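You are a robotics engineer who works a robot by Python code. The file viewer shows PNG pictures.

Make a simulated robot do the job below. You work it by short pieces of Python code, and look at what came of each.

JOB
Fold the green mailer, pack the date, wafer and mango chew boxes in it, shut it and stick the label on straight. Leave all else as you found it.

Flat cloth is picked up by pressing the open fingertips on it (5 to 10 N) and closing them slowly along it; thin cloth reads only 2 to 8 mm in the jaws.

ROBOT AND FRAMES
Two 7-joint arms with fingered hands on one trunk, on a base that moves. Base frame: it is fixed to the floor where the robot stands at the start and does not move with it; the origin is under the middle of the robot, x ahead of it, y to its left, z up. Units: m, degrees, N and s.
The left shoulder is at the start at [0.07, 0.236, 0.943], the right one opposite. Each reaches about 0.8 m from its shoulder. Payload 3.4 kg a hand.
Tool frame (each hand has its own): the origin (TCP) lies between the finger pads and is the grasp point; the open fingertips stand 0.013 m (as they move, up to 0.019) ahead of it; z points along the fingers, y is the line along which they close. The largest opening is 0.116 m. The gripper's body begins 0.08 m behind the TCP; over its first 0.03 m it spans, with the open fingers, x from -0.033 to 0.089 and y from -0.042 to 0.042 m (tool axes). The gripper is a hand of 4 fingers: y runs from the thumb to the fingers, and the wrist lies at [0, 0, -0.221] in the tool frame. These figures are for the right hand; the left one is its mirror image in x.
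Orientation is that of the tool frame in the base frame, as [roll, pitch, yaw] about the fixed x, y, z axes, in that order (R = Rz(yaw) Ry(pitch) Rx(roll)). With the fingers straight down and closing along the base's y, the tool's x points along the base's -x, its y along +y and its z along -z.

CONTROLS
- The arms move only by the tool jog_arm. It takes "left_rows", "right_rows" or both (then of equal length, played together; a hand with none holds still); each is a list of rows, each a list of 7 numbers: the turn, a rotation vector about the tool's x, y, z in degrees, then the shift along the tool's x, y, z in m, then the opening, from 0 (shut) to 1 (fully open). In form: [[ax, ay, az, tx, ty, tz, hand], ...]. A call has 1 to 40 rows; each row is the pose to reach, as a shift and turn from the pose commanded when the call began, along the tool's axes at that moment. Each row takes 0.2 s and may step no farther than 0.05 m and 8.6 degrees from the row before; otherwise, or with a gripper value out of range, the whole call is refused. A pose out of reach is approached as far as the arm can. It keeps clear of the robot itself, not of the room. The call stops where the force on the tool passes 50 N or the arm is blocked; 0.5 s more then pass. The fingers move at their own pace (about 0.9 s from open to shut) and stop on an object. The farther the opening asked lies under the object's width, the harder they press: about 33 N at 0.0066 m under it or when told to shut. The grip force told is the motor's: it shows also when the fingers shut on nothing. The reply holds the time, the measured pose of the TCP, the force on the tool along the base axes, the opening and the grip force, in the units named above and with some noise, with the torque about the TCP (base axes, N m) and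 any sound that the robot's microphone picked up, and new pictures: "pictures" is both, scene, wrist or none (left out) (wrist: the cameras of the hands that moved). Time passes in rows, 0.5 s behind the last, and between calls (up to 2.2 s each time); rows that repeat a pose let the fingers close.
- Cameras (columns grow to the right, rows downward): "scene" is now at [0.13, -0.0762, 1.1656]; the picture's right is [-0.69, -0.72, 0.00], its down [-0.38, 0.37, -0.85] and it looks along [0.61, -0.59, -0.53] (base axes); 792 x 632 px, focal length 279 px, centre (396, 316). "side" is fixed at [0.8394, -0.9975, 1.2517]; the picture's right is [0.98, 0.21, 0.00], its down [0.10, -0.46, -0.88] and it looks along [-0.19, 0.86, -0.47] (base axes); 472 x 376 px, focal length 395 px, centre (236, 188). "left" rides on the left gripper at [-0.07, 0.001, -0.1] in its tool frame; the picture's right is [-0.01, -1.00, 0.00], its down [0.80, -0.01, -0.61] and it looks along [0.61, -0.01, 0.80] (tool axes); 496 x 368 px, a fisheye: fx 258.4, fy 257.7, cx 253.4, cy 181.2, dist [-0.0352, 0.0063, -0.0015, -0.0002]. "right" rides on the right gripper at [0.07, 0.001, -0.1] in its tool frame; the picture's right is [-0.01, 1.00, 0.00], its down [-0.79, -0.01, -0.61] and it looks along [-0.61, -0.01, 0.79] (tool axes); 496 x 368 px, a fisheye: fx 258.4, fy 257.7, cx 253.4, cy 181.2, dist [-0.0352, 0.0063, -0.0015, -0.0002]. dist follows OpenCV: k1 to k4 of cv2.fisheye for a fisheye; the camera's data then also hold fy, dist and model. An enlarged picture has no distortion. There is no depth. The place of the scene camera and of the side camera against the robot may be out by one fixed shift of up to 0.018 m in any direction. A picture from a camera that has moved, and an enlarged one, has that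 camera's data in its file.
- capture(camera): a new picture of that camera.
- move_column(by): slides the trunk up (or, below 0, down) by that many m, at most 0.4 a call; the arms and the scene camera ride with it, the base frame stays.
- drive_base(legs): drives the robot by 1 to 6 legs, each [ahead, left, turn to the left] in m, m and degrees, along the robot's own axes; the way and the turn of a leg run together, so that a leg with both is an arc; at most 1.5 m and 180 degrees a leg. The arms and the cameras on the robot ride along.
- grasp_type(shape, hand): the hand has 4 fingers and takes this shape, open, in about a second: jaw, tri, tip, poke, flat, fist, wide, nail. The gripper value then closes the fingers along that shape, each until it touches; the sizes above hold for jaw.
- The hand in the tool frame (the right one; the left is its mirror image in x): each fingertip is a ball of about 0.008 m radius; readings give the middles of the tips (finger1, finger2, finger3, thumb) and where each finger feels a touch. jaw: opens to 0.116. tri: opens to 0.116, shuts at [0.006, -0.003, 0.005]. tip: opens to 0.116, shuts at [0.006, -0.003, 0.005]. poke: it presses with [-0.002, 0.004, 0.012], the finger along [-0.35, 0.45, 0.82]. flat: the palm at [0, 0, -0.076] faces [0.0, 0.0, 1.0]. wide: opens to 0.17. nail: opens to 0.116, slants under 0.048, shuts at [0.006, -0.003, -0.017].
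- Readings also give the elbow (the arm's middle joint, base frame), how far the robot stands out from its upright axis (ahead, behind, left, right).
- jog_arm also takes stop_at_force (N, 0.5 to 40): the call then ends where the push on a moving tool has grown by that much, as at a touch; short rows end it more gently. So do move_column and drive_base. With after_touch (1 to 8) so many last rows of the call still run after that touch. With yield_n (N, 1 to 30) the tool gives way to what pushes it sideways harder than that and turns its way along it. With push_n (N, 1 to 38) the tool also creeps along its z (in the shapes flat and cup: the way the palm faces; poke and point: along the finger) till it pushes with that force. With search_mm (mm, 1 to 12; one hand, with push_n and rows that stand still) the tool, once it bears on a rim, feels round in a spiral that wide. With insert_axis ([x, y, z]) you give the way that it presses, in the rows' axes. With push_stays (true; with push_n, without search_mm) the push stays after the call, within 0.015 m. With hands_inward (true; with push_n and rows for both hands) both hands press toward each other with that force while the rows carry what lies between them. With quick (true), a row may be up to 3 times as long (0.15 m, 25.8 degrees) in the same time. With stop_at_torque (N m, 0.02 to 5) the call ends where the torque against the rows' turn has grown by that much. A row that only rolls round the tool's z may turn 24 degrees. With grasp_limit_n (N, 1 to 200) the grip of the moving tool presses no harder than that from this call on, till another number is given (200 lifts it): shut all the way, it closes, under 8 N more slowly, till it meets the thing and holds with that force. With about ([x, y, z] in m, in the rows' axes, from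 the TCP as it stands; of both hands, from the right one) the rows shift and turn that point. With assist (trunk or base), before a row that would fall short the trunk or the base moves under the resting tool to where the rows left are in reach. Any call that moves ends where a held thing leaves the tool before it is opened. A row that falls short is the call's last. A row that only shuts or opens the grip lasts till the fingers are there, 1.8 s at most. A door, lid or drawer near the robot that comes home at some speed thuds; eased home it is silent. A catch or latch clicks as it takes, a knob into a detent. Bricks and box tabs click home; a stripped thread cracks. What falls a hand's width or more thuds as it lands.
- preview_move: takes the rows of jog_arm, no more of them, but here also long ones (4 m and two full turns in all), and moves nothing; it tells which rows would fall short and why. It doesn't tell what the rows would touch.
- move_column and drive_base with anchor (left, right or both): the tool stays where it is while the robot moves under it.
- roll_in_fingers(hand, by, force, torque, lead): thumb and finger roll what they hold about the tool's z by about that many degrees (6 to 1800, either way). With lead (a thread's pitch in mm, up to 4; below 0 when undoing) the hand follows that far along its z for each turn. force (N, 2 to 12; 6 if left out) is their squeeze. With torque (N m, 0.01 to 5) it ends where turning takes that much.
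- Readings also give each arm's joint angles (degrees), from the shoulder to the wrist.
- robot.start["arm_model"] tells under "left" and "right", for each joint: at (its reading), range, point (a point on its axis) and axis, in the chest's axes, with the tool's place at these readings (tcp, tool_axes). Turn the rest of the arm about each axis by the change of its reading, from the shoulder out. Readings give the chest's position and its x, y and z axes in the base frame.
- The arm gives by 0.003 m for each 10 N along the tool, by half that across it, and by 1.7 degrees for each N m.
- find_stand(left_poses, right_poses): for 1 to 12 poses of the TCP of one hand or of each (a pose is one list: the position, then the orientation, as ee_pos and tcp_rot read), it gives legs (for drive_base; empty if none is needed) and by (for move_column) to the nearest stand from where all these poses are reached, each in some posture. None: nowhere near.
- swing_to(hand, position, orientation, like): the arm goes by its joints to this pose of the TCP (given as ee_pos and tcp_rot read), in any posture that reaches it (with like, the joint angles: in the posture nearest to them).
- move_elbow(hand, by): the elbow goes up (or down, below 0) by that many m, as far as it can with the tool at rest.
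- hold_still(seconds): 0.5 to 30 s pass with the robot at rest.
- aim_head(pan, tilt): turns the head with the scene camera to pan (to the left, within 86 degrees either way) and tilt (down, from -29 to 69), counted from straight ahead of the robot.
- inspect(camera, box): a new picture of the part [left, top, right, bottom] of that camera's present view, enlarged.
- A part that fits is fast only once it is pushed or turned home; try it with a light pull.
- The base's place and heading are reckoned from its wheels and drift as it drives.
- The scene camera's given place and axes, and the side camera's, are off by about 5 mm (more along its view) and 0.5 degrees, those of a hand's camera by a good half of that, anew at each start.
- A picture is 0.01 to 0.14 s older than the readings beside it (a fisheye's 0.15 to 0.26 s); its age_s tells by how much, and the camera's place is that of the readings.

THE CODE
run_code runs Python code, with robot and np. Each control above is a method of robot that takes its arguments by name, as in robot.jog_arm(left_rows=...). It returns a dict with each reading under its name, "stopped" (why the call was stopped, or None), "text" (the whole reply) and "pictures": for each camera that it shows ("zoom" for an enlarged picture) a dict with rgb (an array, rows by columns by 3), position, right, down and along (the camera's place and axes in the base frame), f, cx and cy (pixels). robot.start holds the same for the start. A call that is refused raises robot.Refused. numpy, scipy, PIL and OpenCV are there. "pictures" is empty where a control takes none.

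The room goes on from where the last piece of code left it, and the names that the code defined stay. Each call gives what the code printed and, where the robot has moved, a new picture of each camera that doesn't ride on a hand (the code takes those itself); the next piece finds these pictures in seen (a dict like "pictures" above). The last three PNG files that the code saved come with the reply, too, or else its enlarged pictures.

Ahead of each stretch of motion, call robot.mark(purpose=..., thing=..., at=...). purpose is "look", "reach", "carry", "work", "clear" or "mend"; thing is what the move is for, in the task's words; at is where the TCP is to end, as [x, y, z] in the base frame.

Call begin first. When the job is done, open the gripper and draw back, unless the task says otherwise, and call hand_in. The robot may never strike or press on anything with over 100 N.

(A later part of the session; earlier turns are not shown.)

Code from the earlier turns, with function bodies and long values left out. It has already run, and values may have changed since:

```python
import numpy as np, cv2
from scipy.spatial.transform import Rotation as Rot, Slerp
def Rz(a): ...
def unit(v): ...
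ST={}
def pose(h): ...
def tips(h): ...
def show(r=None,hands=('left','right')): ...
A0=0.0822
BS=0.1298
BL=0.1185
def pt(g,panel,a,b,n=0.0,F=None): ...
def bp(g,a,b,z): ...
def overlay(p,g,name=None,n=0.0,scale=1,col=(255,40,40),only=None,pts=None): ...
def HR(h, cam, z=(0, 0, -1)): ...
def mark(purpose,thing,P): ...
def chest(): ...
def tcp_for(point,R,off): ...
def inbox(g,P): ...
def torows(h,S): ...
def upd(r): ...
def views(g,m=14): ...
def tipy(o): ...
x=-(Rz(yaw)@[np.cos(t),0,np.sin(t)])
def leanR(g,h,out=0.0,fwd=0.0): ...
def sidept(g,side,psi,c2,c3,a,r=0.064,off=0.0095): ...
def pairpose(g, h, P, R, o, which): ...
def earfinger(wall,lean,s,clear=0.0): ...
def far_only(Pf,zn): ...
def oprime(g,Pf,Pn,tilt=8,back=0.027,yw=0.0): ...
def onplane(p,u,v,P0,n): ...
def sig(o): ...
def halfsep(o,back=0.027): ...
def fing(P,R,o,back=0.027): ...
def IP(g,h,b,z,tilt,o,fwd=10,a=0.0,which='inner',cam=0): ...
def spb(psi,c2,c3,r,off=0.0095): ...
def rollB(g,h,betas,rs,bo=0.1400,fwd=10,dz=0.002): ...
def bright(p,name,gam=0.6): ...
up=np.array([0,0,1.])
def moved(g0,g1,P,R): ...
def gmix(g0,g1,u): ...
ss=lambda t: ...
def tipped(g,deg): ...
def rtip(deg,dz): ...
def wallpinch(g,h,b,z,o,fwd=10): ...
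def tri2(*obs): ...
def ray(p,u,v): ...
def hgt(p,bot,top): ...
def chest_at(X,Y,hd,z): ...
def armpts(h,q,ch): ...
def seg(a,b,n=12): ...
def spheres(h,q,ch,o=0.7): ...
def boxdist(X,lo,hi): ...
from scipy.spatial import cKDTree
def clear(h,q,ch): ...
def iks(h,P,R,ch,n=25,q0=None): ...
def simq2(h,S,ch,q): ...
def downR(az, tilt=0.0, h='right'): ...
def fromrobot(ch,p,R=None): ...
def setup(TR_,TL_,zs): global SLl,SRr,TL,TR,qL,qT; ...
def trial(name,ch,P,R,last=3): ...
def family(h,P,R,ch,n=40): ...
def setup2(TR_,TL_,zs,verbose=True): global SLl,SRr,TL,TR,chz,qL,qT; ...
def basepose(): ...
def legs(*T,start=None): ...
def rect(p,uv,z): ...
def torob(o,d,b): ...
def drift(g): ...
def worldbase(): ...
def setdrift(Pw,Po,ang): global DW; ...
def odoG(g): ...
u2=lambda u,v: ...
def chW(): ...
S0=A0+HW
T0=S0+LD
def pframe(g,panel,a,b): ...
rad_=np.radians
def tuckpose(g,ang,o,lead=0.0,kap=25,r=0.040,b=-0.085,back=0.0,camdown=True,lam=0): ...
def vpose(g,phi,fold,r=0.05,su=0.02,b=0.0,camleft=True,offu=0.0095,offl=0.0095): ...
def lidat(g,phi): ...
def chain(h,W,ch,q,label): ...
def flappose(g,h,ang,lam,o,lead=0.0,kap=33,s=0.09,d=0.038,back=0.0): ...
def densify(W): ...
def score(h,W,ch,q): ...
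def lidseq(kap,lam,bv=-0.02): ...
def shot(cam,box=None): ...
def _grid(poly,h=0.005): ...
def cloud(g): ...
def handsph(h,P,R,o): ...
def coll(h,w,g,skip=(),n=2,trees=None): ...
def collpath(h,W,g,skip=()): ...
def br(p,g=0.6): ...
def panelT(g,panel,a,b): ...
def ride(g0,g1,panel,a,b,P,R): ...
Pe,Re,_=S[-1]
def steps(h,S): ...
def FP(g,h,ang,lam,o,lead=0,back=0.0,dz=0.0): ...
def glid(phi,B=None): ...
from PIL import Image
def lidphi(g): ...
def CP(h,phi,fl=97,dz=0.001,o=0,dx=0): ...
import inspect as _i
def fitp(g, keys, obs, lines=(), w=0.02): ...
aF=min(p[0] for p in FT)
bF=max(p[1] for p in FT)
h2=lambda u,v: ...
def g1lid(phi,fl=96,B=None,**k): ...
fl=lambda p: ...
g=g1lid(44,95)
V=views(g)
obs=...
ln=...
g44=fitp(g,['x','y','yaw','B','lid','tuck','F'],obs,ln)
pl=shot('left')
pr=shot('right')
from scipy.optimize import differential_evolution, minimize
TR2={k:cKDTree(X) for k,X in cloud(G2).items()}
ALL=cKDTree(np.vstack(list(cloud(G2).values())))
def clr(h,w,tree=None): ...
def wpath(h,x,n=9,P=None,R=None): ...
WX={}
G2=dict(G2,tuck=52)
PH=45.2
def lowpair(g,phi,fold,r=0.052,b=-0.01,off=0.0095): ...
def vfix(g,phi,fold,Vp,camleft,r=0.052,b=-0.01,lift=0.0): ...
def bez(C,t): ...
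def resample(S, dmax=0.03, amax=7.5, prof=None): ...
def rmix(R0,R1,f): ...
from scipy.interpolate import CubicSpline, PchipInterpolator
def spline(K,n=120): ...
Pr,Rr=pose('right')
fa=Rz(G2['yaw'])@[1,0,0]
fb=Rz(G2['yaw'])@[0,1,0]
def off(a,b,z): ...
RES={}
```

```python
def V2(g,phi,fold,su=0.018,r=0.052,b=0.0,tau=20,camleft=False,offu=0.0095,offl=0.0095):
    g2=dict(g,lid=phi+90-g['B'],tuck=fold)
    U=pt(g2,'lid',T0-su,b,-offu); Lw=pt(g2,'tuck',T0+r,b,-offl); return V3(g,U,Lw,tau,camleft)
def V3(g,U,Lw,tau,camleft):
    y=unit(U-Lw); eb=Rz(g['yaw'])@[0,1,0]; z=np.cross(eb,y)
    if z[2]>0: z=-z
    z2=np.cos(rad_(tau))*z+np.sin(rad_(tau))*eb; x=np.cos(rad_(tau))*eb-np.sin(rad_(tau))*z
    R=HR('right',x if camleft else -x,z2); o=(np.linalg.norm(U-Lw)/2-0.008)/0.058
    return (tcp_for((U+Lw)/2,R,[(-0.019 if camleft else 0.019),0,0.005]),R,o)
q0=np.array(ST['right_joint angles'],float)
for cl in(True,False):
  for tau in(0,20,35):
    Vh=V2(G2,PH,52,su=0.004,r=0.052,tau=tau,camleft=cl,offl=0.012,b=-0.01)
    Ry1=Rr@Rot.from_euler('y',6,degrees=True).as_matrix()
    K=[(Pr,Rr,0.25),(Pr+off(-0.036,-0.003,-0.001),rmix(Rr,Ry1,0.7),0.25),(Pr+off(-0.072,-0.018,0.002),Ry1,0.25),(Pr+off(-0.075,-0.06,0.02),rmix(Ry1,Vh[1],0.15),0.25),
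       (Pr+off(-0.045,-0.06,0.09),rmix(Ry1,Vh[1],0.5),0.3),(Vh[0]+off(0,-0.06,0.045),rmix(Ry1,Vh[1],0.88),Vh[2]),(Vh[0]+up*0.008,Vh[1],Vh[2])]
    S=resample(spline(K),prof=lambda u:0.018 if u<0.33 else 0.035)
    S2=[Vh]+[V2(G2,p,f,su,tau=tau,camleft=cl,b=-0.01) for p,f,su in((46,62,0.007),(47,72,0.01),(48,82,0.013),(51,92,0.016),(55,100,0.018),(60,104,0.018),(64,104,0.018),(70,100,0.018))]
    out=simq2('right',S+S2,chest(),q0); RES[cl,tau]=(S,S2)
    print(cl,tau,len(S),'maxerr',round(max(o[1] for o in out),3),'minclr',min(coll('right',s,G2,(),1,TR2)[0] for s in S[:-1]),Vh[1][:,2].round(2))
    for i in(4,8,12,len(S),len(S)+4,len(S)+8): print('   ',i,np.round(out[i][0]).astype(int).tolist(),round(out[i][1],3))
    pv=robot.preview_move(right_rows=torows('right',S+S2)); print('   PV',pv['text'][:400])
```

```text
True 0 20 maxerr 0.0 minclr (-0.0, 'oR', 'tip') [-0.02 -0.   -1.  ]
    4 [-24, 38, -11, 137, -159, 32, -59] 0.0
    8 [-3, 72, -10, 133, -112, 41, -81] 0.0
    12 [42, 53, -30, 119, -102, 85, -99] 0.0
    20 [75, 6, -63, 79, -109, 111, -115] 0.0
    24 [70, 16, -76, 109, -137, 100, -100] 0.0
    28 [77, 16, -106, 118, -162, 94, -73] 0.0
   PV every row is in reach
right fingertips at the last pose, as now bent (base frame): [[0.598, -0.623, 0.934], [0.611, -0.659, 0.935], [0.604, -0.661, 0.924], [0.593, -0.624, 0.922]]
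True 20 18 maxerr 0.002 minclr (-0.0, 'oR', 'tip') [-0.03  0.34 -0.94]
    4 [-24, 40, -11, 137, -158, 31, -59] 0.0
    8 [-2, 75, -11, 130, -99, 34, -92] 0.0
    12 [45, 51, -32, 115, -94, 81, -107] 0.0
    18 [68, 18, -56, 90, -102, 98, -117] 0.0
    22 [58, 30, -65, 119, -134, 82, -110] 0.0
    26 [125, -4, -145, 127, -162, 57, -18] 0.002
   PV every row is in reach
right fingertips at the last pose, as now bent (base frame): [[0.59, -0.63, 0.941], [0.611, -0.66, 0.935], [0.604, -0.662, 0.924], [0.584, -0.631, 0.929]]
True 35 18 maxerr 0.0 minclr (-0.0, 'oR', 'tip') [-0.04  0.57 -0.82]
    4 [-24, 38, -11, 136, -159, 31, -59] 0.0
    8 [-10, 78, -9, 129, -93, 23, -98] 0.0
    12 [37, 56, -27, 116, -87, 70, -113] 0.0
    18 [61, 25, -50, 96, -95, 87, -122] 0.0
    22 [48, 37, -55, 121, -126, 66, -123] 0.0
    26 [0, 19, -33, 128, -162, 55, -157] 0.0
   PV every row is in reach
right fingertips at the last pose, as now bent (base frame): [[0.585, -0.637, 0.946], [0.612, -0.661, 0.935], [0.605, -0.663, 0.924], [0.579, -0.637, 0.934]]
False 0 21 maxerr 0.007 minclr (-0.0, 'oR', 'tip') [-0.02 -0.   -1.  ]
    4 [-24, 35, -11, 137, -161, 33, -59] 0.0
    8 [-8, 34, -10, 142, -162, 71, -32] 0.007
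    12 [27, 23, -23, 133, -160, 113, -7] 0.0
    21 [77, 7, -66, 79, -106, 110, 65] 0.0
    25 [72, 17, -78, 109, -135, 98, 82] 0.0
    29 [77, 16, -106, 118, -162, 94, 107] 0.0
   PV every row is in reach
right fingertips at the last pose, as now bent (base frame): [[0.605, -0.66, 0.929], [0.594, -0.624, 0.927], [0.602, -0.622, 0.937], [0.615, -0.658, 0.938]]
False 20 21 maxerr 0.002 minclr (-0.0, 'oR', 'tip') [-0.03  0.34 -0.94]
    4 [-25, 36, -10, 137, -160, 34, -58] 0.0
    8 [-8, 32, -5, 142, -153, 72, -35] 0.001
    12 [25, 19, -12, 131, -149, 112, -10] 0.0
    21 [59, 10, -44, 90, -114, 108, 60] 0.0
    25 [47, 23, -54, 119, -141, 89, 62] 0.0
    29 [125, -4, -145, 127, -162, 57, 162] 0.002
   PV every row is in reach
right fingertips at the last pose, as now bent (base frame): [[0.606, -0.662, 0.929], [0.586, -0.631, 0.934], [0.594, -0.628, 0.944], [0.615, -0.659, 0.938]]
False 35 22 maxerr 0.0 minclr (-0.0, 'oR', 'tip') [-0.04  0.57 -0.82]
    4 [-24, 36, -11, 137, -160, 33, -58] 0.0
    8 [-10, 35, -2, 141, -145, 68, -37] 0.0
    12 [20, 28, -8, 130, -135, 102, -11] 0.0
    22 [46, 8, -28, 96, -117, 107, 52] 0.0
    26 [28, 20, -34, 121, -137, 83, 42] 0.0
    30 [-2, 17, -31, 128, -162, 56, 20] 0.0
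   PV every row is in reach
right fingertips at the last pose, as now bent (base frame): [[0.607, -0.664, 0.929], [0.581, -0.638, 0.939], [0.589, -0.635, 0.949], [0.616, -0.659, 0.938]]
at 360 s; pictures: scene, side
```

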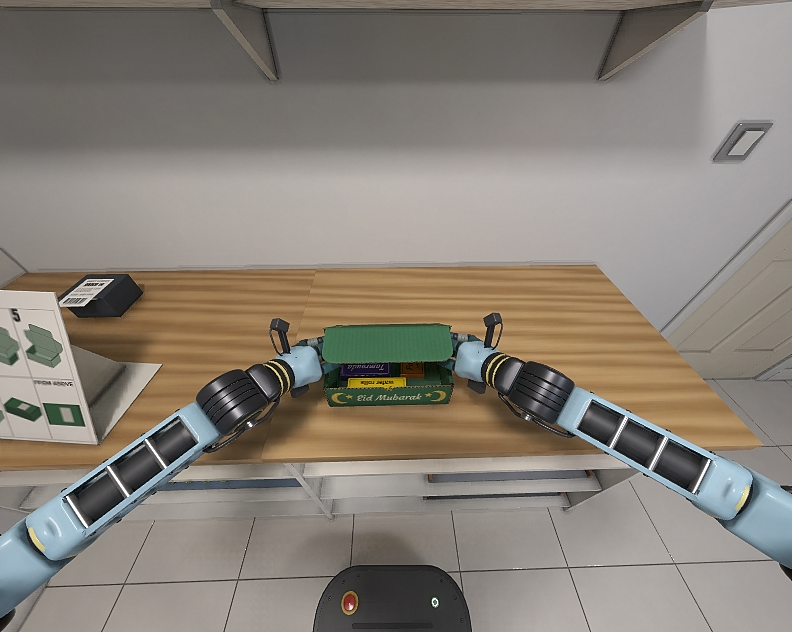

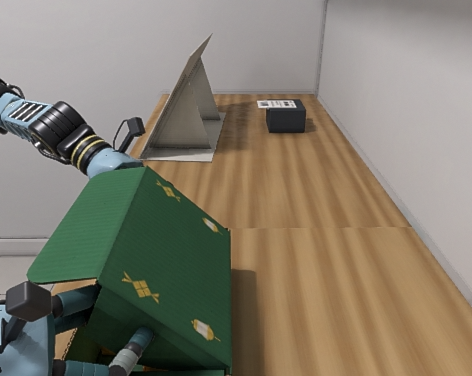

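```python
cl=True; TAU=20; BB=-0.005
Vh=V2(G2,PH,52,su=0.005,r=0.052,tau=TAU,camleft=cl,offl=0.012,b=BB)
Ry1=Rr@Rot.from_euler('y',9,degrees=True).as_matrix()
P1=Pr+up*0.001
K=[(P1,Rr,0.25),(Pr+off(-0.036,-0.004,-0.001),rmix(Rr,Ry1,0.7),0.25),(Pr+off(-0.074,-0.017,0.002),Ry1,0.25),(Pr+off(-0.078,-0.06,0.02),rmix(Ry1,Vh[1],0.15),0.25),
   (Pr+off(-0.045,-0.06,0.09),rmix(Ry1,Vh[1],0.5),0.3),(Vh[0]+off(0,-0.06,0.045),rmix(Ry1,Vh[1],0.88),Vh[2]),(Vh[0]+up*0.01,Vh[1],Vh[2])]
S=[(P1,Rr,0.25)]+resample(spline(K),prof=lambda u:0.017 if u<0.33 else(0.035 if u<0.85 else 0.022))+[(Vh[0]+up*0.003,Vh[1],Vh[2]),Vh]
out=simq2('right',S,chest(),q0)
for s,(q,e,a) in zip(S,out): print(s[0].round(3),np.round(q).astype(int).tolist(),round(e,3),coll('right',s,G2,(),1,TR2))
print(steps('right',S),robot.preview_move(right_rows=torows('right',S))['text'][:200])
```

```text
[ 0.495 -0.891  0.936] [16, 51, -42, 122, -162, 36, -32] 0.0 [(-0.001, 'tuck', 'prox')]
[ 0.479 -0.893  0.935] [-2, 39, -25, 126, -162, 36, -49] 0.0 [(0.0, 'oR', 'tip')]
[ 0.462 -0.896  0.934] [-11, 32, -19, 128, -162, 35, -58] 0.0 [(0.0, 'oR', 'tip')]
[ 0.446 -0.899  0.935] [-17, 29, -16, 131, -162, 33, -63] 0.0 [(0.001, 'oR', 'tip')]
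[ 0.43  -0.904  0.936] [-23, 28, -13, 134, -162, 30, -65] 0.0 [(0.006, 'oR', 'tip')]
[ 0.418 -0.915  0.938] [-27, 31, -11, 136, -160, 28, -65] 0.0 [(0.016, 'oR', 'tip')]
[ 0.415 -0.931  0.943] [-27, 40, -8, 137, -153, 27, -65] 0.0 [(0.027, 'F', 'tip')]
[ 0.417 -0.947  0.95 ] [-26, 53, -4, 136, -142, 26, -66] 0.0 [(0.037, 'oR', 'tip')]
[ 0.424 -0.961  0.964] [-23, 69, -3, 135, -129, 22, -69] 0.0 [(0.042, 'tuck', 'link')]
[ 0.432 -0.966  0.979] [-15, 78, -5, 132, -109, 23, -82] 0.0 [(0.043, 'tuck', 'tip')]
[ 0.44  -0.967  0.994] [-3, 75, -9, 129, -97, 35, -96] 0.0 [(0.041, 'tuck', 'tip')]
[ 0.447 -0.963  1.01 ] [11, 70, -15, 126, -93, 48, -102] 0.0 [(0.039, 'tuck', 'tip')]
[ 0.453 -0.952  1.026] [24, 63, -21, 122, -93, 61, -105] 0.0 [(0.037, 'tuck', 'tip')]
[ 0.456 -0.934  1.042] [36, 57, -27, 119, -94, 72, -106] 0.0 [(0.035, 'tuck', 'tip')]
[ 0.457 -0.912  1.054] [45, 50, -32, 115, -95, 81, -107] 0.0 [(0.03, 'tuck', 'tip')]
[ 0.456 -0.886  1.064] [54, 43, -37, 111, -95, 88, -108] 0.0 [(0.031, 'lid', 'tip')]
[ 0.454 -0.856  1.071] [60, 36, -42, 106, -96, 94, -109] 0.0 [(0.037, 'lid', 'tip')]
[ 0.451 -0.823  1.071] [66, 28, -47, 100, -97, 98, -111] 0.0 [(0.038, 'lid', 'tip')]
[ 0.45  -0.8    1.063] [68, 23, -50, 95, -98, 99, -113] 0.0 [(0.031, 'lid', 'tip')]
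[ 0.449 -0.782  1.051] [69, 19, -53, 92, -100, 100, -115] 0.0 [(0.02, 'lid', 'tip')]
[ 0.449 -0.766  1.037] [69, 16, -56, 89, -101, 99, -117] 0.0 [(0.007, 'lid', 'tip')]
[ 0.449 -0.766  1.03 ] [69, 16, -56, 89, -101, 99, -117] 0.0 [(0.002, 'lid', 'tip')]
[ 0.449 -0.766  1.027] [68, 17, -56, 89, -102, 98, -117] 0.0 [(0.0, 'lid', 'tip')]
(np.float64(7.3), np.float64(0.034)) every row is in reach
right fingertips at the last pose, as now bent (base frame): [[0.618, -0.616, 1.031], [0.63, -0.65, 1.018], [0.617, -0.653, 1.017], [0.606, -0.619, 1.029]]
at 360 s; pictures: scene, side
```

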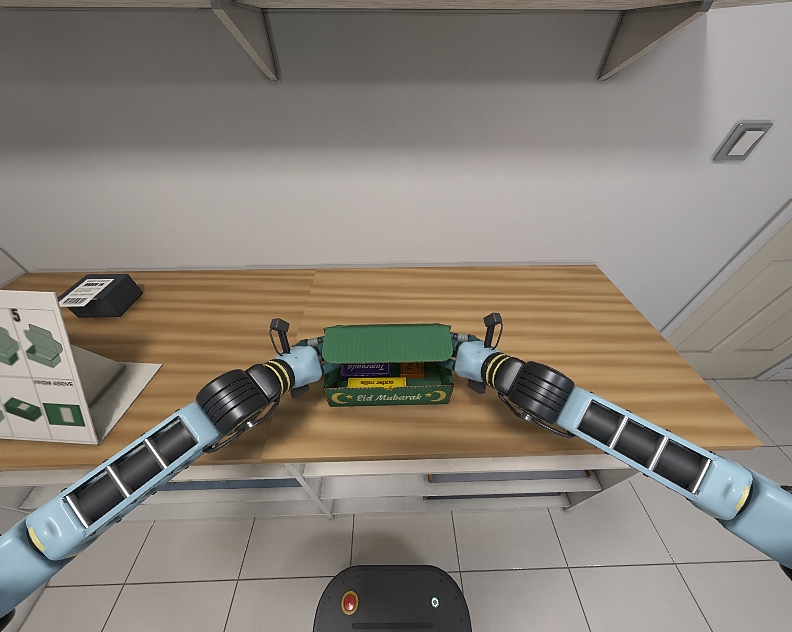

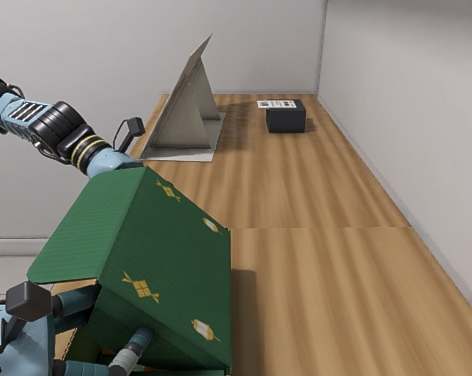

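```python
S=[(P+up*(0.003 if 0<i<6 else 0.001 if i==0 else 0.002),R,o) for i,(P,R,o) in enumerate(S)]
mark('reach','mailer lid (front edge)',S[-1][0])
r=robot.jog_arm(right_rows=torows('right',S),pictures='wrist'); upd(r); show(r)
print(S[-1][0],[t.round(4) for t in tips('right')])
V=views(G2)
overlay(V[0],G2,'o1.png',scale=2); overlay(V[1],G2,'o2.png',scale=2)
pl=shot('left'); pr=shot('right')
Image.fromarray(np.hstack([pl['rgb'],pr['rgb']])).resize((1984,736),Image.LANCZOS).point(lambda v:255*(v/255)**0.6).save('o3.png')
```

```text
t 365.9 stopped: None
L P [ 0.4877 -0.6583  0.9333] z [ 0.79 -0.42 -0.44] y [ 0.26  0.89 -0.38] F [-0.6 -2.1  2.1] op 0.0141 g 28.3 q [7, 47, -33, 125, -164, 39, -35] elb [ 0.09 -0.36  1.01]
R P [ 0.4502 -0.7635  1.0279] z [-0.05  0.34 -0.94] y [ 1.    0.04 -0.04] F [-0.8 -0.8 -0.5] op 0.0466 g 0.0 q [70, 17, -58, 88, -100, 98, -116] elb [ 0.3  -1.07  1.12]
   | left_touch: [[-0.0171, -0.0058, 0.0002], [0.0194, 0.0012, 0.002], [0.0181, -0.0036, 0.0005], [-0.0176, -0.0082, 0.0012]]
   | right joints allow a turn about the tool's z of: [290.0, -50.0]
[ 0.449  -0.7659  1.0286] [array([ 0.4803, -0.7431,  1.0296]), array([ 0.4811, -0.7793,  1.0164]), array([ 0.4194, -0.7808,  1.018 ]), array([ 0.4188, -0.7463,  1.0314])]
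at 366 s; pictures: scene, side, o1.png, o2.png, o3.png
```

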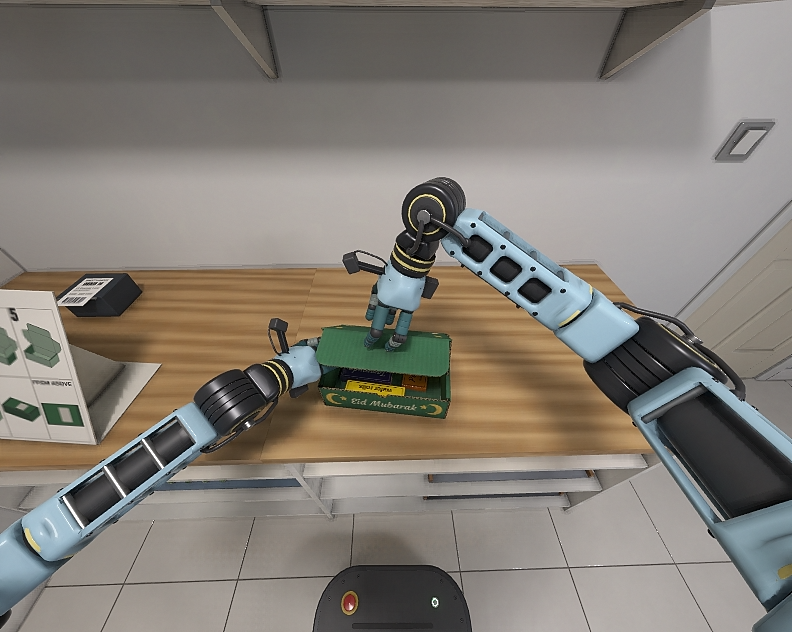

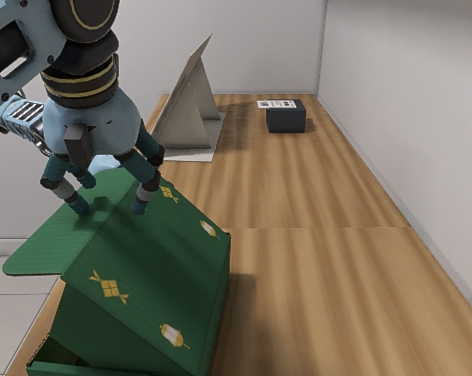

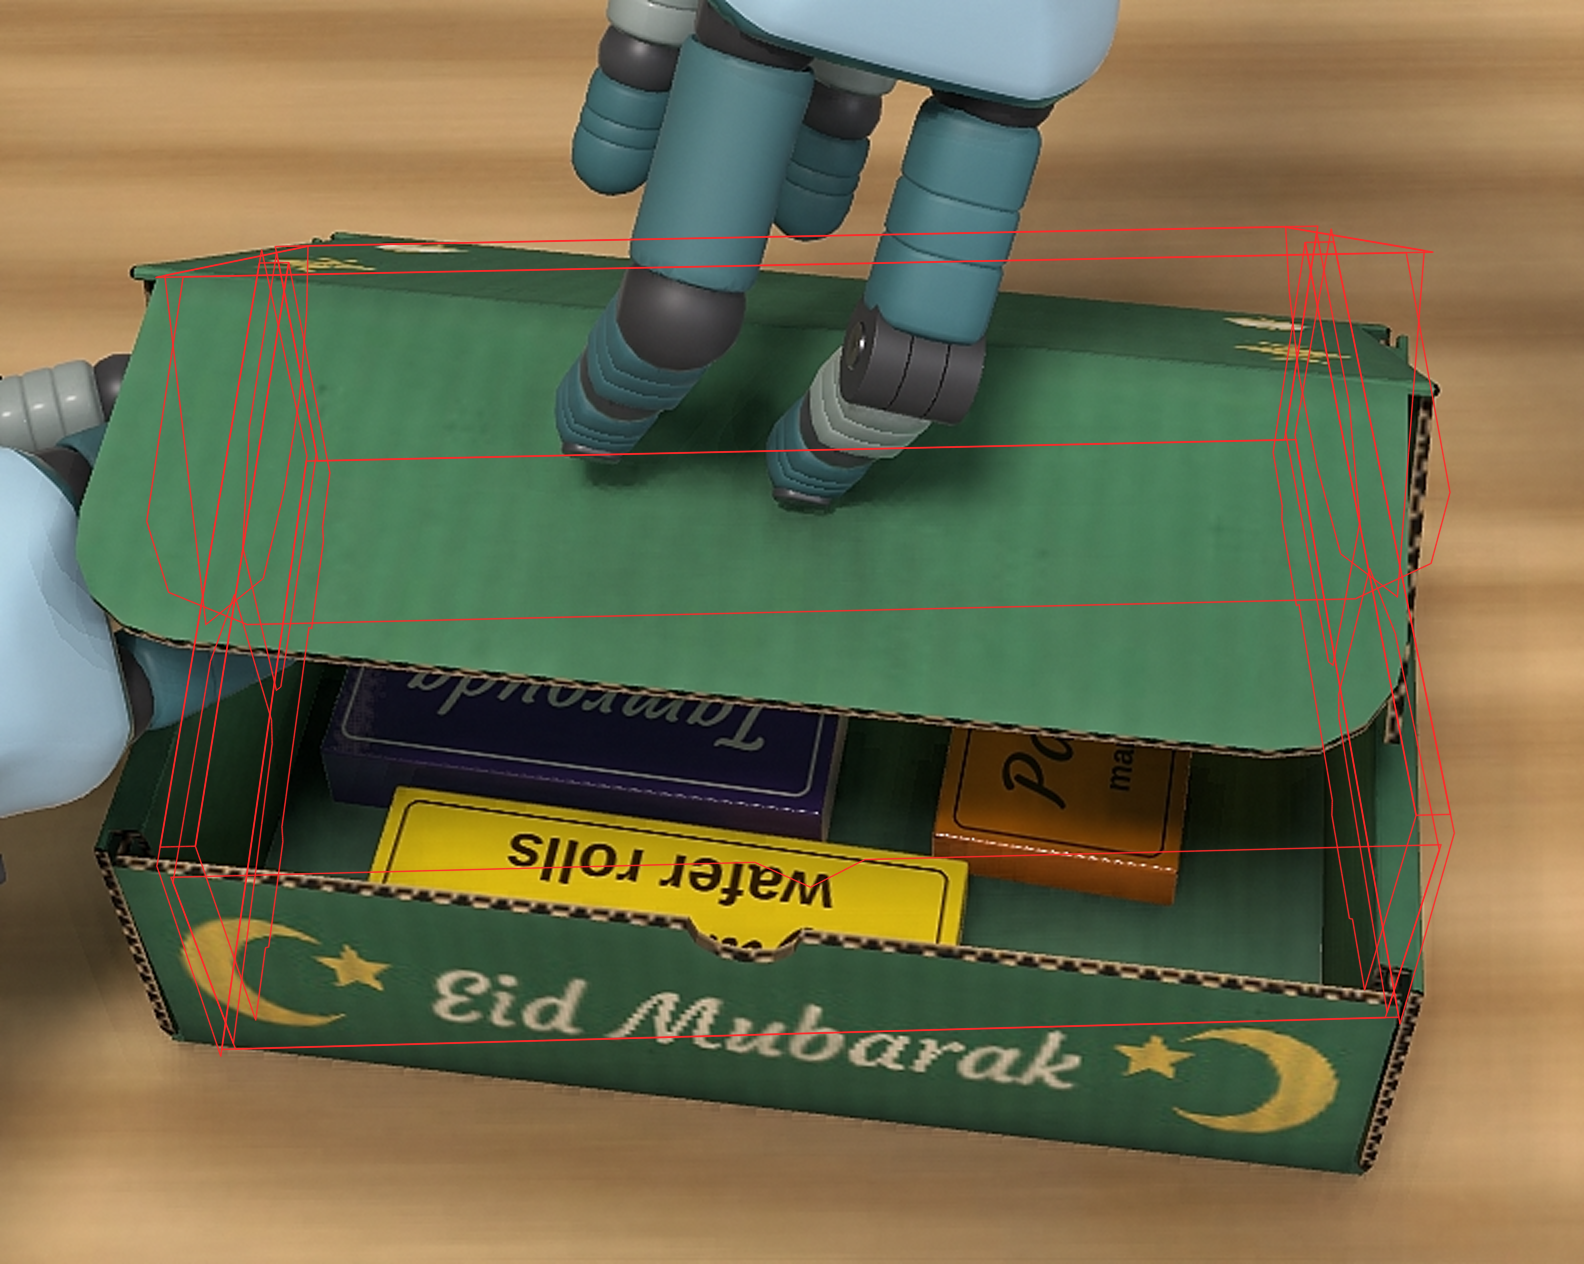

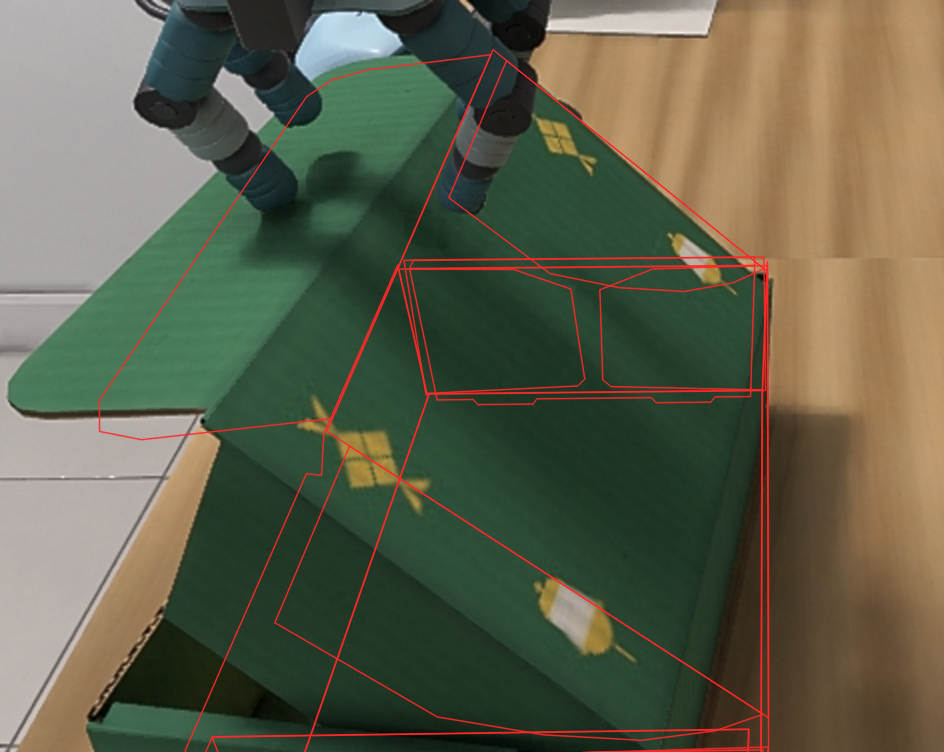

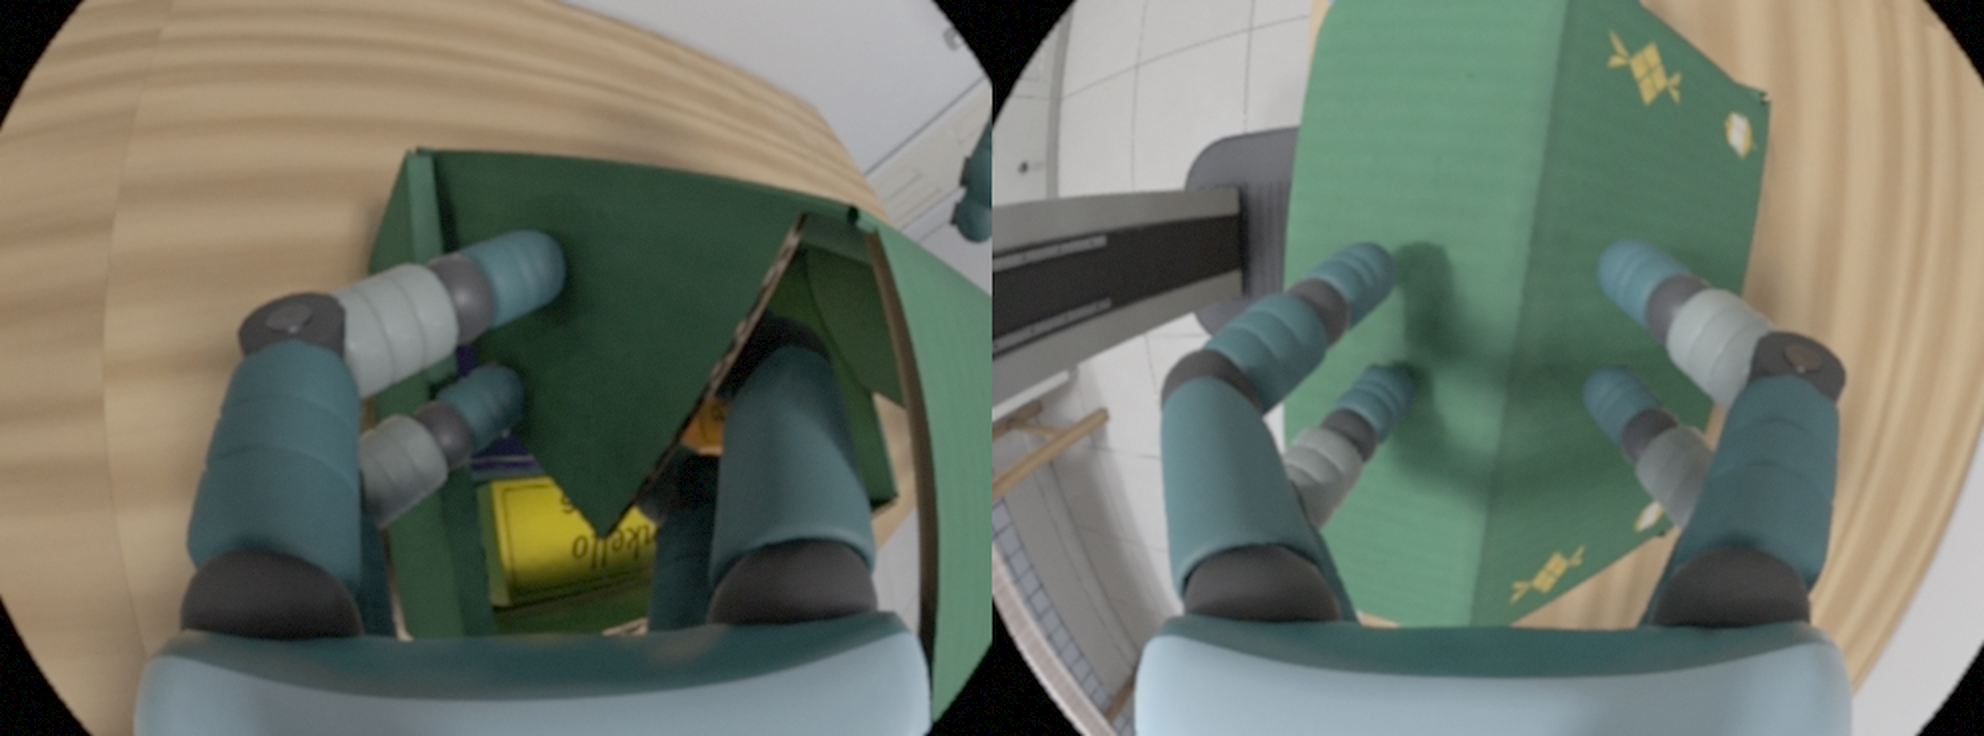

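```python
obs=[(V[0],'lid',T0,BL,0,h2(134,272)),(V[0],'lid',T0,-BL,0,h2(1436,388)),(V[0],'F',aF,bF,0,h2(113,858)),(V[0],'F',aF,-bF,0,h2(1399,1000)),
     (V[1],'lid',T0,-BL,0,h2(205,421)),(V[1],'lid',S0,BL,0,h2(764,274)),(V[1],'F',aF,-bF,0,h2(92,716))]
ln=[(V[0],'tuck',0.3935,0,h2(300,655)),(V[0],'tuck',0.3935,0,h2(1200,744)),(V[0],'lid',S0,-0.0015,h2(400,238)),(V[0],'lid',S0,-0.0015,h2(1330,320)),
    (V[0],'F',-A0,-0.0015,h2(250,1047)),(V[0],'F',-A0,-0.0015,h2(1300,1166)),(V[1],'tuck',0.3935,0,h2(100,278))]
G3=fitp(dict(G2,yaw=-6),['x','y','yaw','B','lid','tuck','F'],obs,ln)
overlay(V[0],G3,'o1.png',scale=2); overlay(V[1],G3,'o2.png',scale=2)
T=panelT(G3,'dL',S0,BL); print([(np.linalg.inv(T)@np.r_[t,1])[:3].round(4) for t in tips('left')])
T=panelT(G3,'tuck',T0,0); print([(np.linalg.inv(T)@np.r_[t,1])[:3].round(4) for t in tips('right')])
T=panelT(G3,'lid',T0,0); print([(np.linalg.inv(T)@np.r_[t,1])[:3].round(4) for t in tips('right')])
print(coll('left',(*pose('left'),0.12),G3,(),4))
```

```text
{'x': 0.4829, 'y': -0.7754, 'yaw': -5.9947, 'B': 88.4745, 'lid': 46.9907, 'tuck': 50.4448, 'F': 87.1623} phi 45.5 res [ 0.3  1.4 -0.9  0.7  0.4  1.3 -0.2 -0.8 -0.2 -0.9  0.3  5.6  0.4 -2.1 -0.7 -1.1  1.3  0.6  0.6 -0.8 -0.9]
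[array([ 0.095 ,  0.0222, -0.0049]), array([ 0.0836,  0.0587, -0.0002]), array([0.086 , 0.0569, 0.0108]), array([0.0951, 0.0201, 0.0093])]
[array([-0.0258,  0.0318, -0.0164]), array([-0.0289, -0.0041, -0.0028]), array([ 0.0318, -0.012 , -0.0107]), array([ 0.0346,  0.0222, -0.0245])]
[array([-0.0038,  0.0318, -0.0303]), array([-0.0162, -0.0041, -0.0241]), array([ 0.0285, -0.012 ,  0.0177]), array([0.0409, 0.0222, 0.0111])]
[(-0.001, 'dL', 'tip'), (-0.0, 'tuck', 'palm'), (0.001, 'iL', 'tip'), (0.001, 'sL', 'tip')]
at 366 s; pictures: o1.png, o2.png
```

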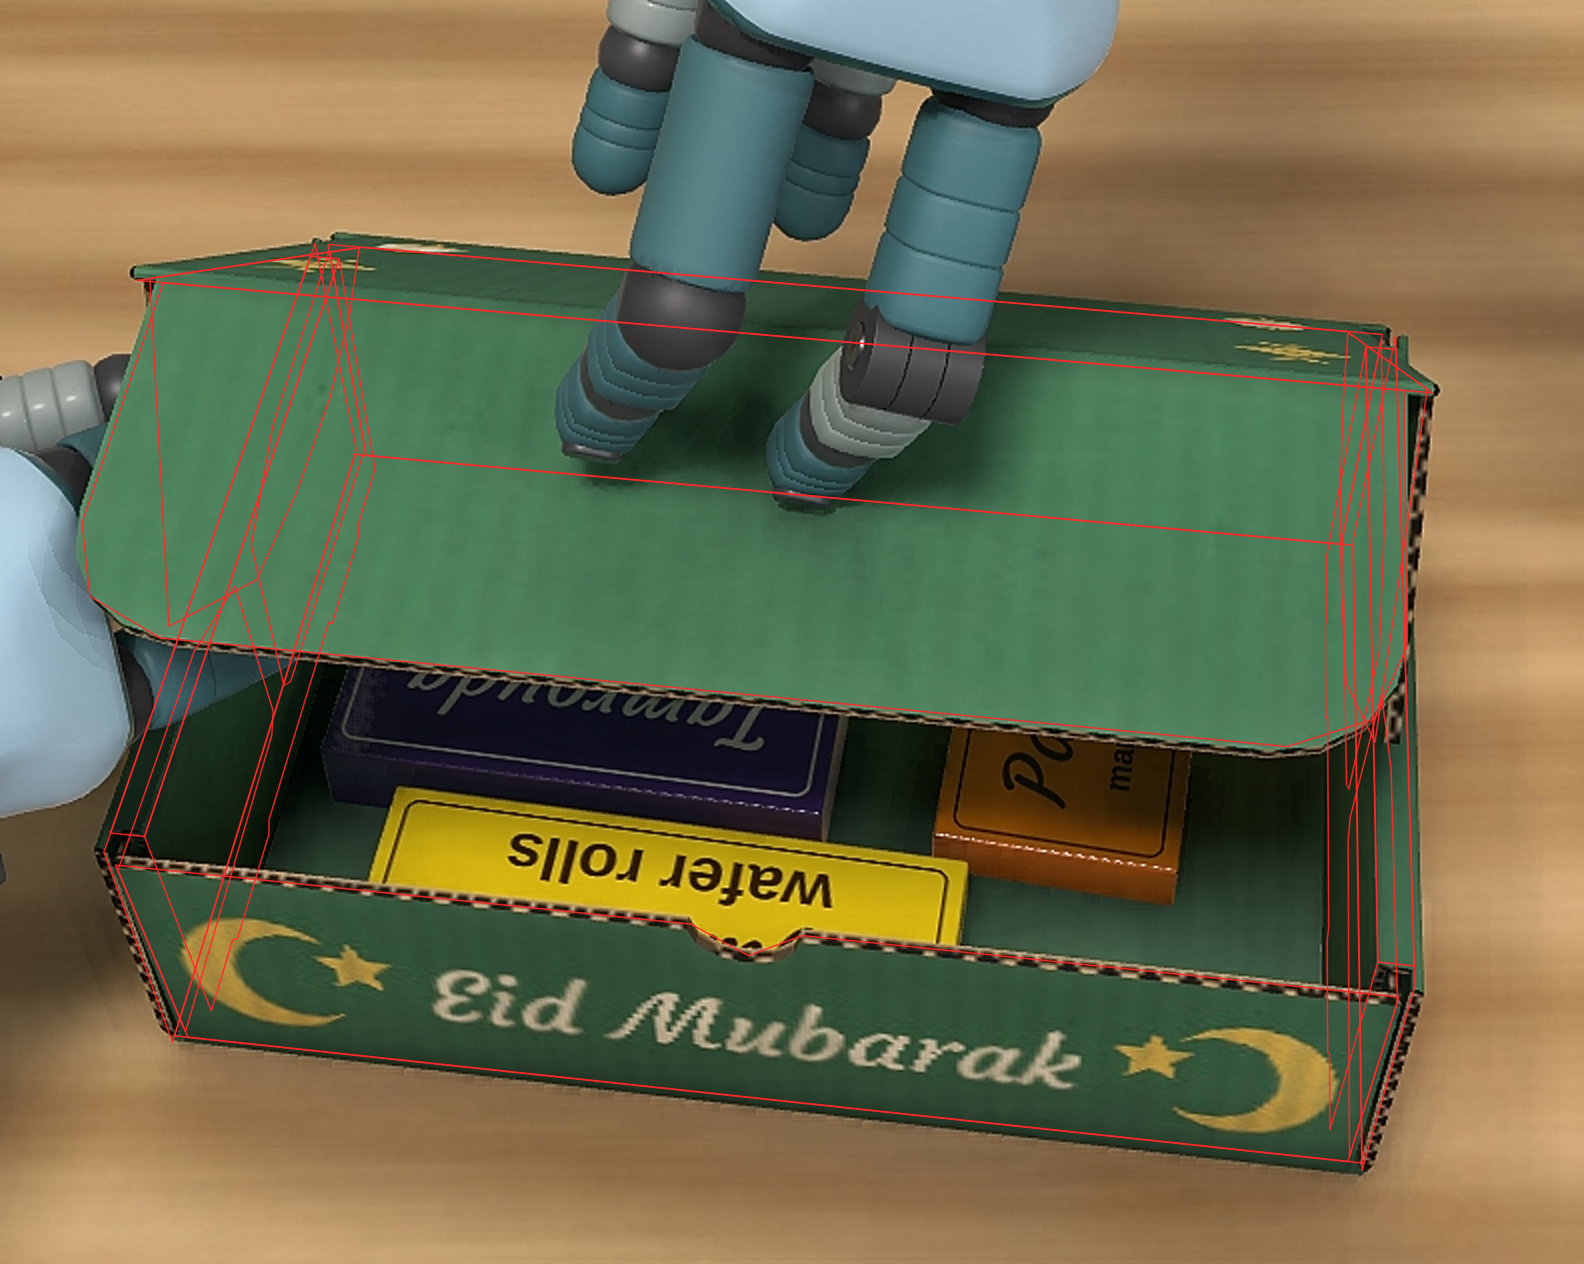

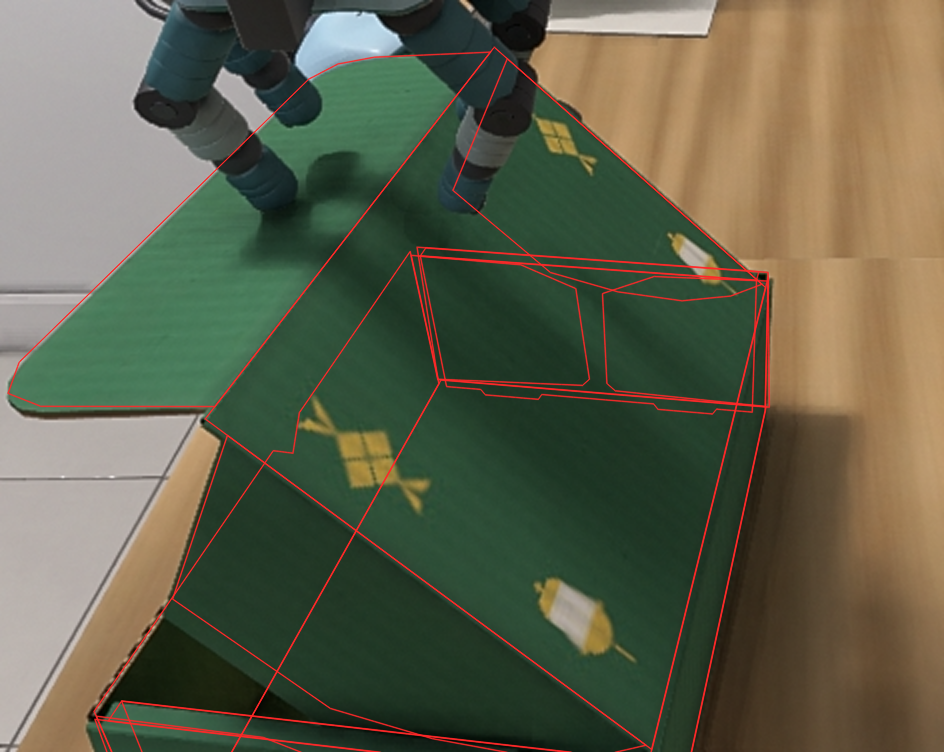

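```python
G3=dict(G3,dL=89,dR=88,tuck=51); PH=lidphi(G3)
fa=Rz(G3['yaw'])@[1,0,0]; fb=Rz(G3['yaw'])@[0,1,0]
CL=cloud(G3); TR3={k:cKDTree(X) for k,X in CL.items()}; ALL=cKDTree(np.vstack(list(CL.values())))
Pl,Rl=pose('left'); ql=np.array(ST['left_joint angles'],float)
def wp2(x,n=13):
    c1=off(*x[0:3]); c2=off(*x[3:6]); c3=off(*x[6:9]); W=[]
    for t in np.linspace(0,1,n):
        W.append((Pl+bez([np.zeros(3),c1,c2,c3],t),Rl@Rot.from_rotvec(np.radians(np.array([x[9],x[10],x[11]])*(1-(1-t)**2.5))).as_matrix(),x[12]))
    return W
def cost(x):
    W=wp2(x); c=np.array([clr('left',w) for w in W[1:]]); L=np.cumsum([np.linalg.norm(b[0]-a[0]) for a,b in zip(W[:-1],W[1:])])
    tgt=np.interp(L,[0,0.02,0.06,0.1],[0.004,0.007,0.009,0.018])
    return (np.maximum(tgt-c,0)**2).sum()*1e6+60*L[-1]+0.004*(x[9:12]**2).sum()
s=differential_evolution(cost,[(-0.05,-0.01),(-0.005,0.015),(-0.01,0.015),(-0.12,-0.04),(-0.01,0.03),(-0.015,0.02),(-0.11,-0.06),(0.06,0.07),(0,0.03),(-20,20),(-22,10),(-12,12),(0.2,0.5)],maxiter=150,popsize=12,seed=2,tol=1e-3)
XL=s.x; W=wp2(XL); print(XL.round(3),round(s.fun,1))
for w,(q,e,a) in zip(W,simq2('left',W,chest(),ql)): print(w[0].round(3),w[1][:,2].round(2),np.round(q).astype(int).tolist(),round(e,3),coll('left',w,G3,(),2,TR3))
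```

```text
[ -0.01    0.015  -0.01   -0.054  -0.01    0.005  -0.06    0.06    0.01   11.751 -12.595   8.398   0.5  ] 7.4
[ 0.488 -0.658  0.933] [ 0.79 -0.42 -0.44] [5, 44, -30, 125, -162, 40, -40] 0.0 [(-0.001, 'tuck', 'prox'), (0.005, 'lid', 'tip')]
[ 0.485 -0.655  0.931] [ 0.81 -0.45 -0.39] [1, 44, -27, 124, -162, 33, -43] 0.0 [(0.004, 'tuck', 'prox'), (0.009, 'oL', 'tip')]
[ 0.481 -0.653  0.93 ] [ 0.81 -0.47 -0.34] [-2, 45, -26, 124, -162, 28, -46] 0.0 [(0.009, 'tuck', 'prox'), (0.011, 'oL', 'tip')]
[ 0.476 -0.651  0.93 ] [ 0.82 -0.49 -0.3 ] [-5, 45, -25, 124, -162, 23, -48] 0.0 [(0.011, 'oL', 'tip'), (0.011, 'sL', 'tip')]
[ 0.47 -0.65  0.93] [ 0.82 -0.51 -0.27] [-7, 46, -23, 124, -162, 19, -49] 0.0 [(0.012, 'dL', 'link'), (0.012, 'oL', 'tip')]
[ 0.464 -0.648  0.931] [ 0.82 -0.53 -0.24] [-10, 46, -22, 124, -162, 16, -50] 0.0 [(0.012, 'dL', 'link'), (0.013, 'oL', 'tip')]
[ 0.457 -0.645  0.933] [ 0.82 -0.54 -0.22] [-12, 47, -21, 124, -162, 13, -51] 0.0 [(0.012, 'dL', 'link'), (0.012, 'tuck', 'knuckle')]
[ 0.451 -0.642  0.934] [ 0.81 -0.55 -0.2 ] [-14, 48, -20, 125, -162, 11, -52] 0.0 [(0.01, 'dL', 'tip'), (0.012, 'tuck', 'knuckle')]
[ 0.446 -0.637  0.936] [ 0.81 -0.55 -0.19] [-16, 49, -18, 125, -162, 9, -52] 0.0 [(0.008, 'dL', 'tip'), (0.014, 'tuck', 'knuckle')]
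[ 0.441 -0.63   0.938] [ 0.81 -0.56 -0.18] [-19, 51, -17, 126, -162, 7, -51] 0.0 [(0.009, 'dL', 'tip'), (0.017, 'tuck', 'knuckle')]
[ 0.437 -0.62   0.94 ] [ 0.81 -0.56 -0.17] [-21, 53, -14, 126, -161, 5, -51] 0.0 [(0.012, 'dL', 'tip'), (0.022, 'tuck', 'link')]
[ 0.435 -0.608  0.941] [ 0.81 -0.56 -0.17] [-24, 55, -12, 126, -160, 2, -50] 0.0 [(0.017, 'dL', 'tip'), (0.026, 'F', 'tip')]
[ 0.434 -0.592  0.943] [ 0.81 -0.56 -0.17] [-26, 58, -9, 126, -159, 0, -48] 0.0 [(0.025, 'dL', 'tip'), (0.028, 'oL', 'tip')]
at 366 s; pictures: none, as the robot has not moved
```

```python
HA=float(inbox(G3,pt(G3,'lid',S0,0))[0]); print('hinge a',HA)
def backstop(g,lean,side,b,z,o,gap=0.001):
    fa=Rz(g['yaw'])@[1,0,0]; fb=Rz(g['yaw'])@[0,1,0]
    cam=np.cos(rad_(lean))*fa+np.sin(rad_(lean))*up; z0=np.sin(rad_(lean))*fa-np.cos(rad_(lean))*up
    R=HR('left',cam,np.cos(rad_(side))*z0-np.sin(rad_(side))*fb)
    X=cloud(g); tr=cKDTree(np.vstack([X['B'],X['oL'],X['sL']])); a=0.16
    while a>0.09:
        n_,C_,rr=handsph('left',bp(g,a,b,z),R,o); m=np.array([k in('tip','link','knuckle') for k in n_])
        if (tr.query(C_[m])[0]-rr[m]-0.0015).min()<gap: break
        a-=0.0005
    return (bp(g,a,b,z),R,o),a
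for lean,side,b,z,o in((8,25,0.055,0.045,0.5),(5,35,0.05,0.045,0.4),(10,45,0.05,0.05,0.3),(0,30,0.05,0.045,0.5)):
    w,a=backstop(G3,lean,side,b,z,o); wr=w[0]-w[1][:,2]*0.221
    print(lean,side,round(a,4),w[0].round(3),'reach',np.linalg.norm(wr-np.array([0.045,-0.553,1.2])).round(3),coll('left',w,G3,(),4,TR3))
BS,_=backstop(G3,6,32,0.05,0.045,0.45,gap=0.003)
x=XL.copy(); x[10]=-11; W=wp2(x)
Re=W[-1][1]
K=[W[0],W[2],W[4],W[6],W[8],W[10],(W[12][0]+off(0,0.004,0.002),rmix(Re,BS[1],0.06),0.5),(bp(G3,0.0,0.225,0.14),rmix(Re,BS[1],0.35),0.45),(bp(G3,0.11,0.20,0.115),rmix(Re,BS[1],0.75),0.45),(BS[0]+off(0.022,0.05,0.025),rmix(Re,BS[1],0.97),0.45),(BS[0]+off(0.008,0,0.001),BS[1],0.45)]
SLb=resample(spline(K),prof=lambda u:0.016 if u<0.4 else(0.035 if u<0.85 else 0.025))+[BS]
for w,(q,e,a) in zip(SLb,simq2('left',SLb,chest(),ql)): print(w[0].round(3),np.round(q).astype(int).tolist(),round(e,3),coll('left',w,G3,(),1,TR3),clear('left',q,chW()))
print(robot.preview_move(left_rows=torows('left',SLb))['text'][:300])
```

```text
Traceback (most recent call last):
  File "code178", line 1, in <module>
    HA=float(inbox(G3,pt(G3,'lid',S0,0))[0]); print('hinge a',HA)
TypeError: only length-1 arrays can be converted to Python scalars
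at 366 s; pictures: none, as the robot has not moved
```

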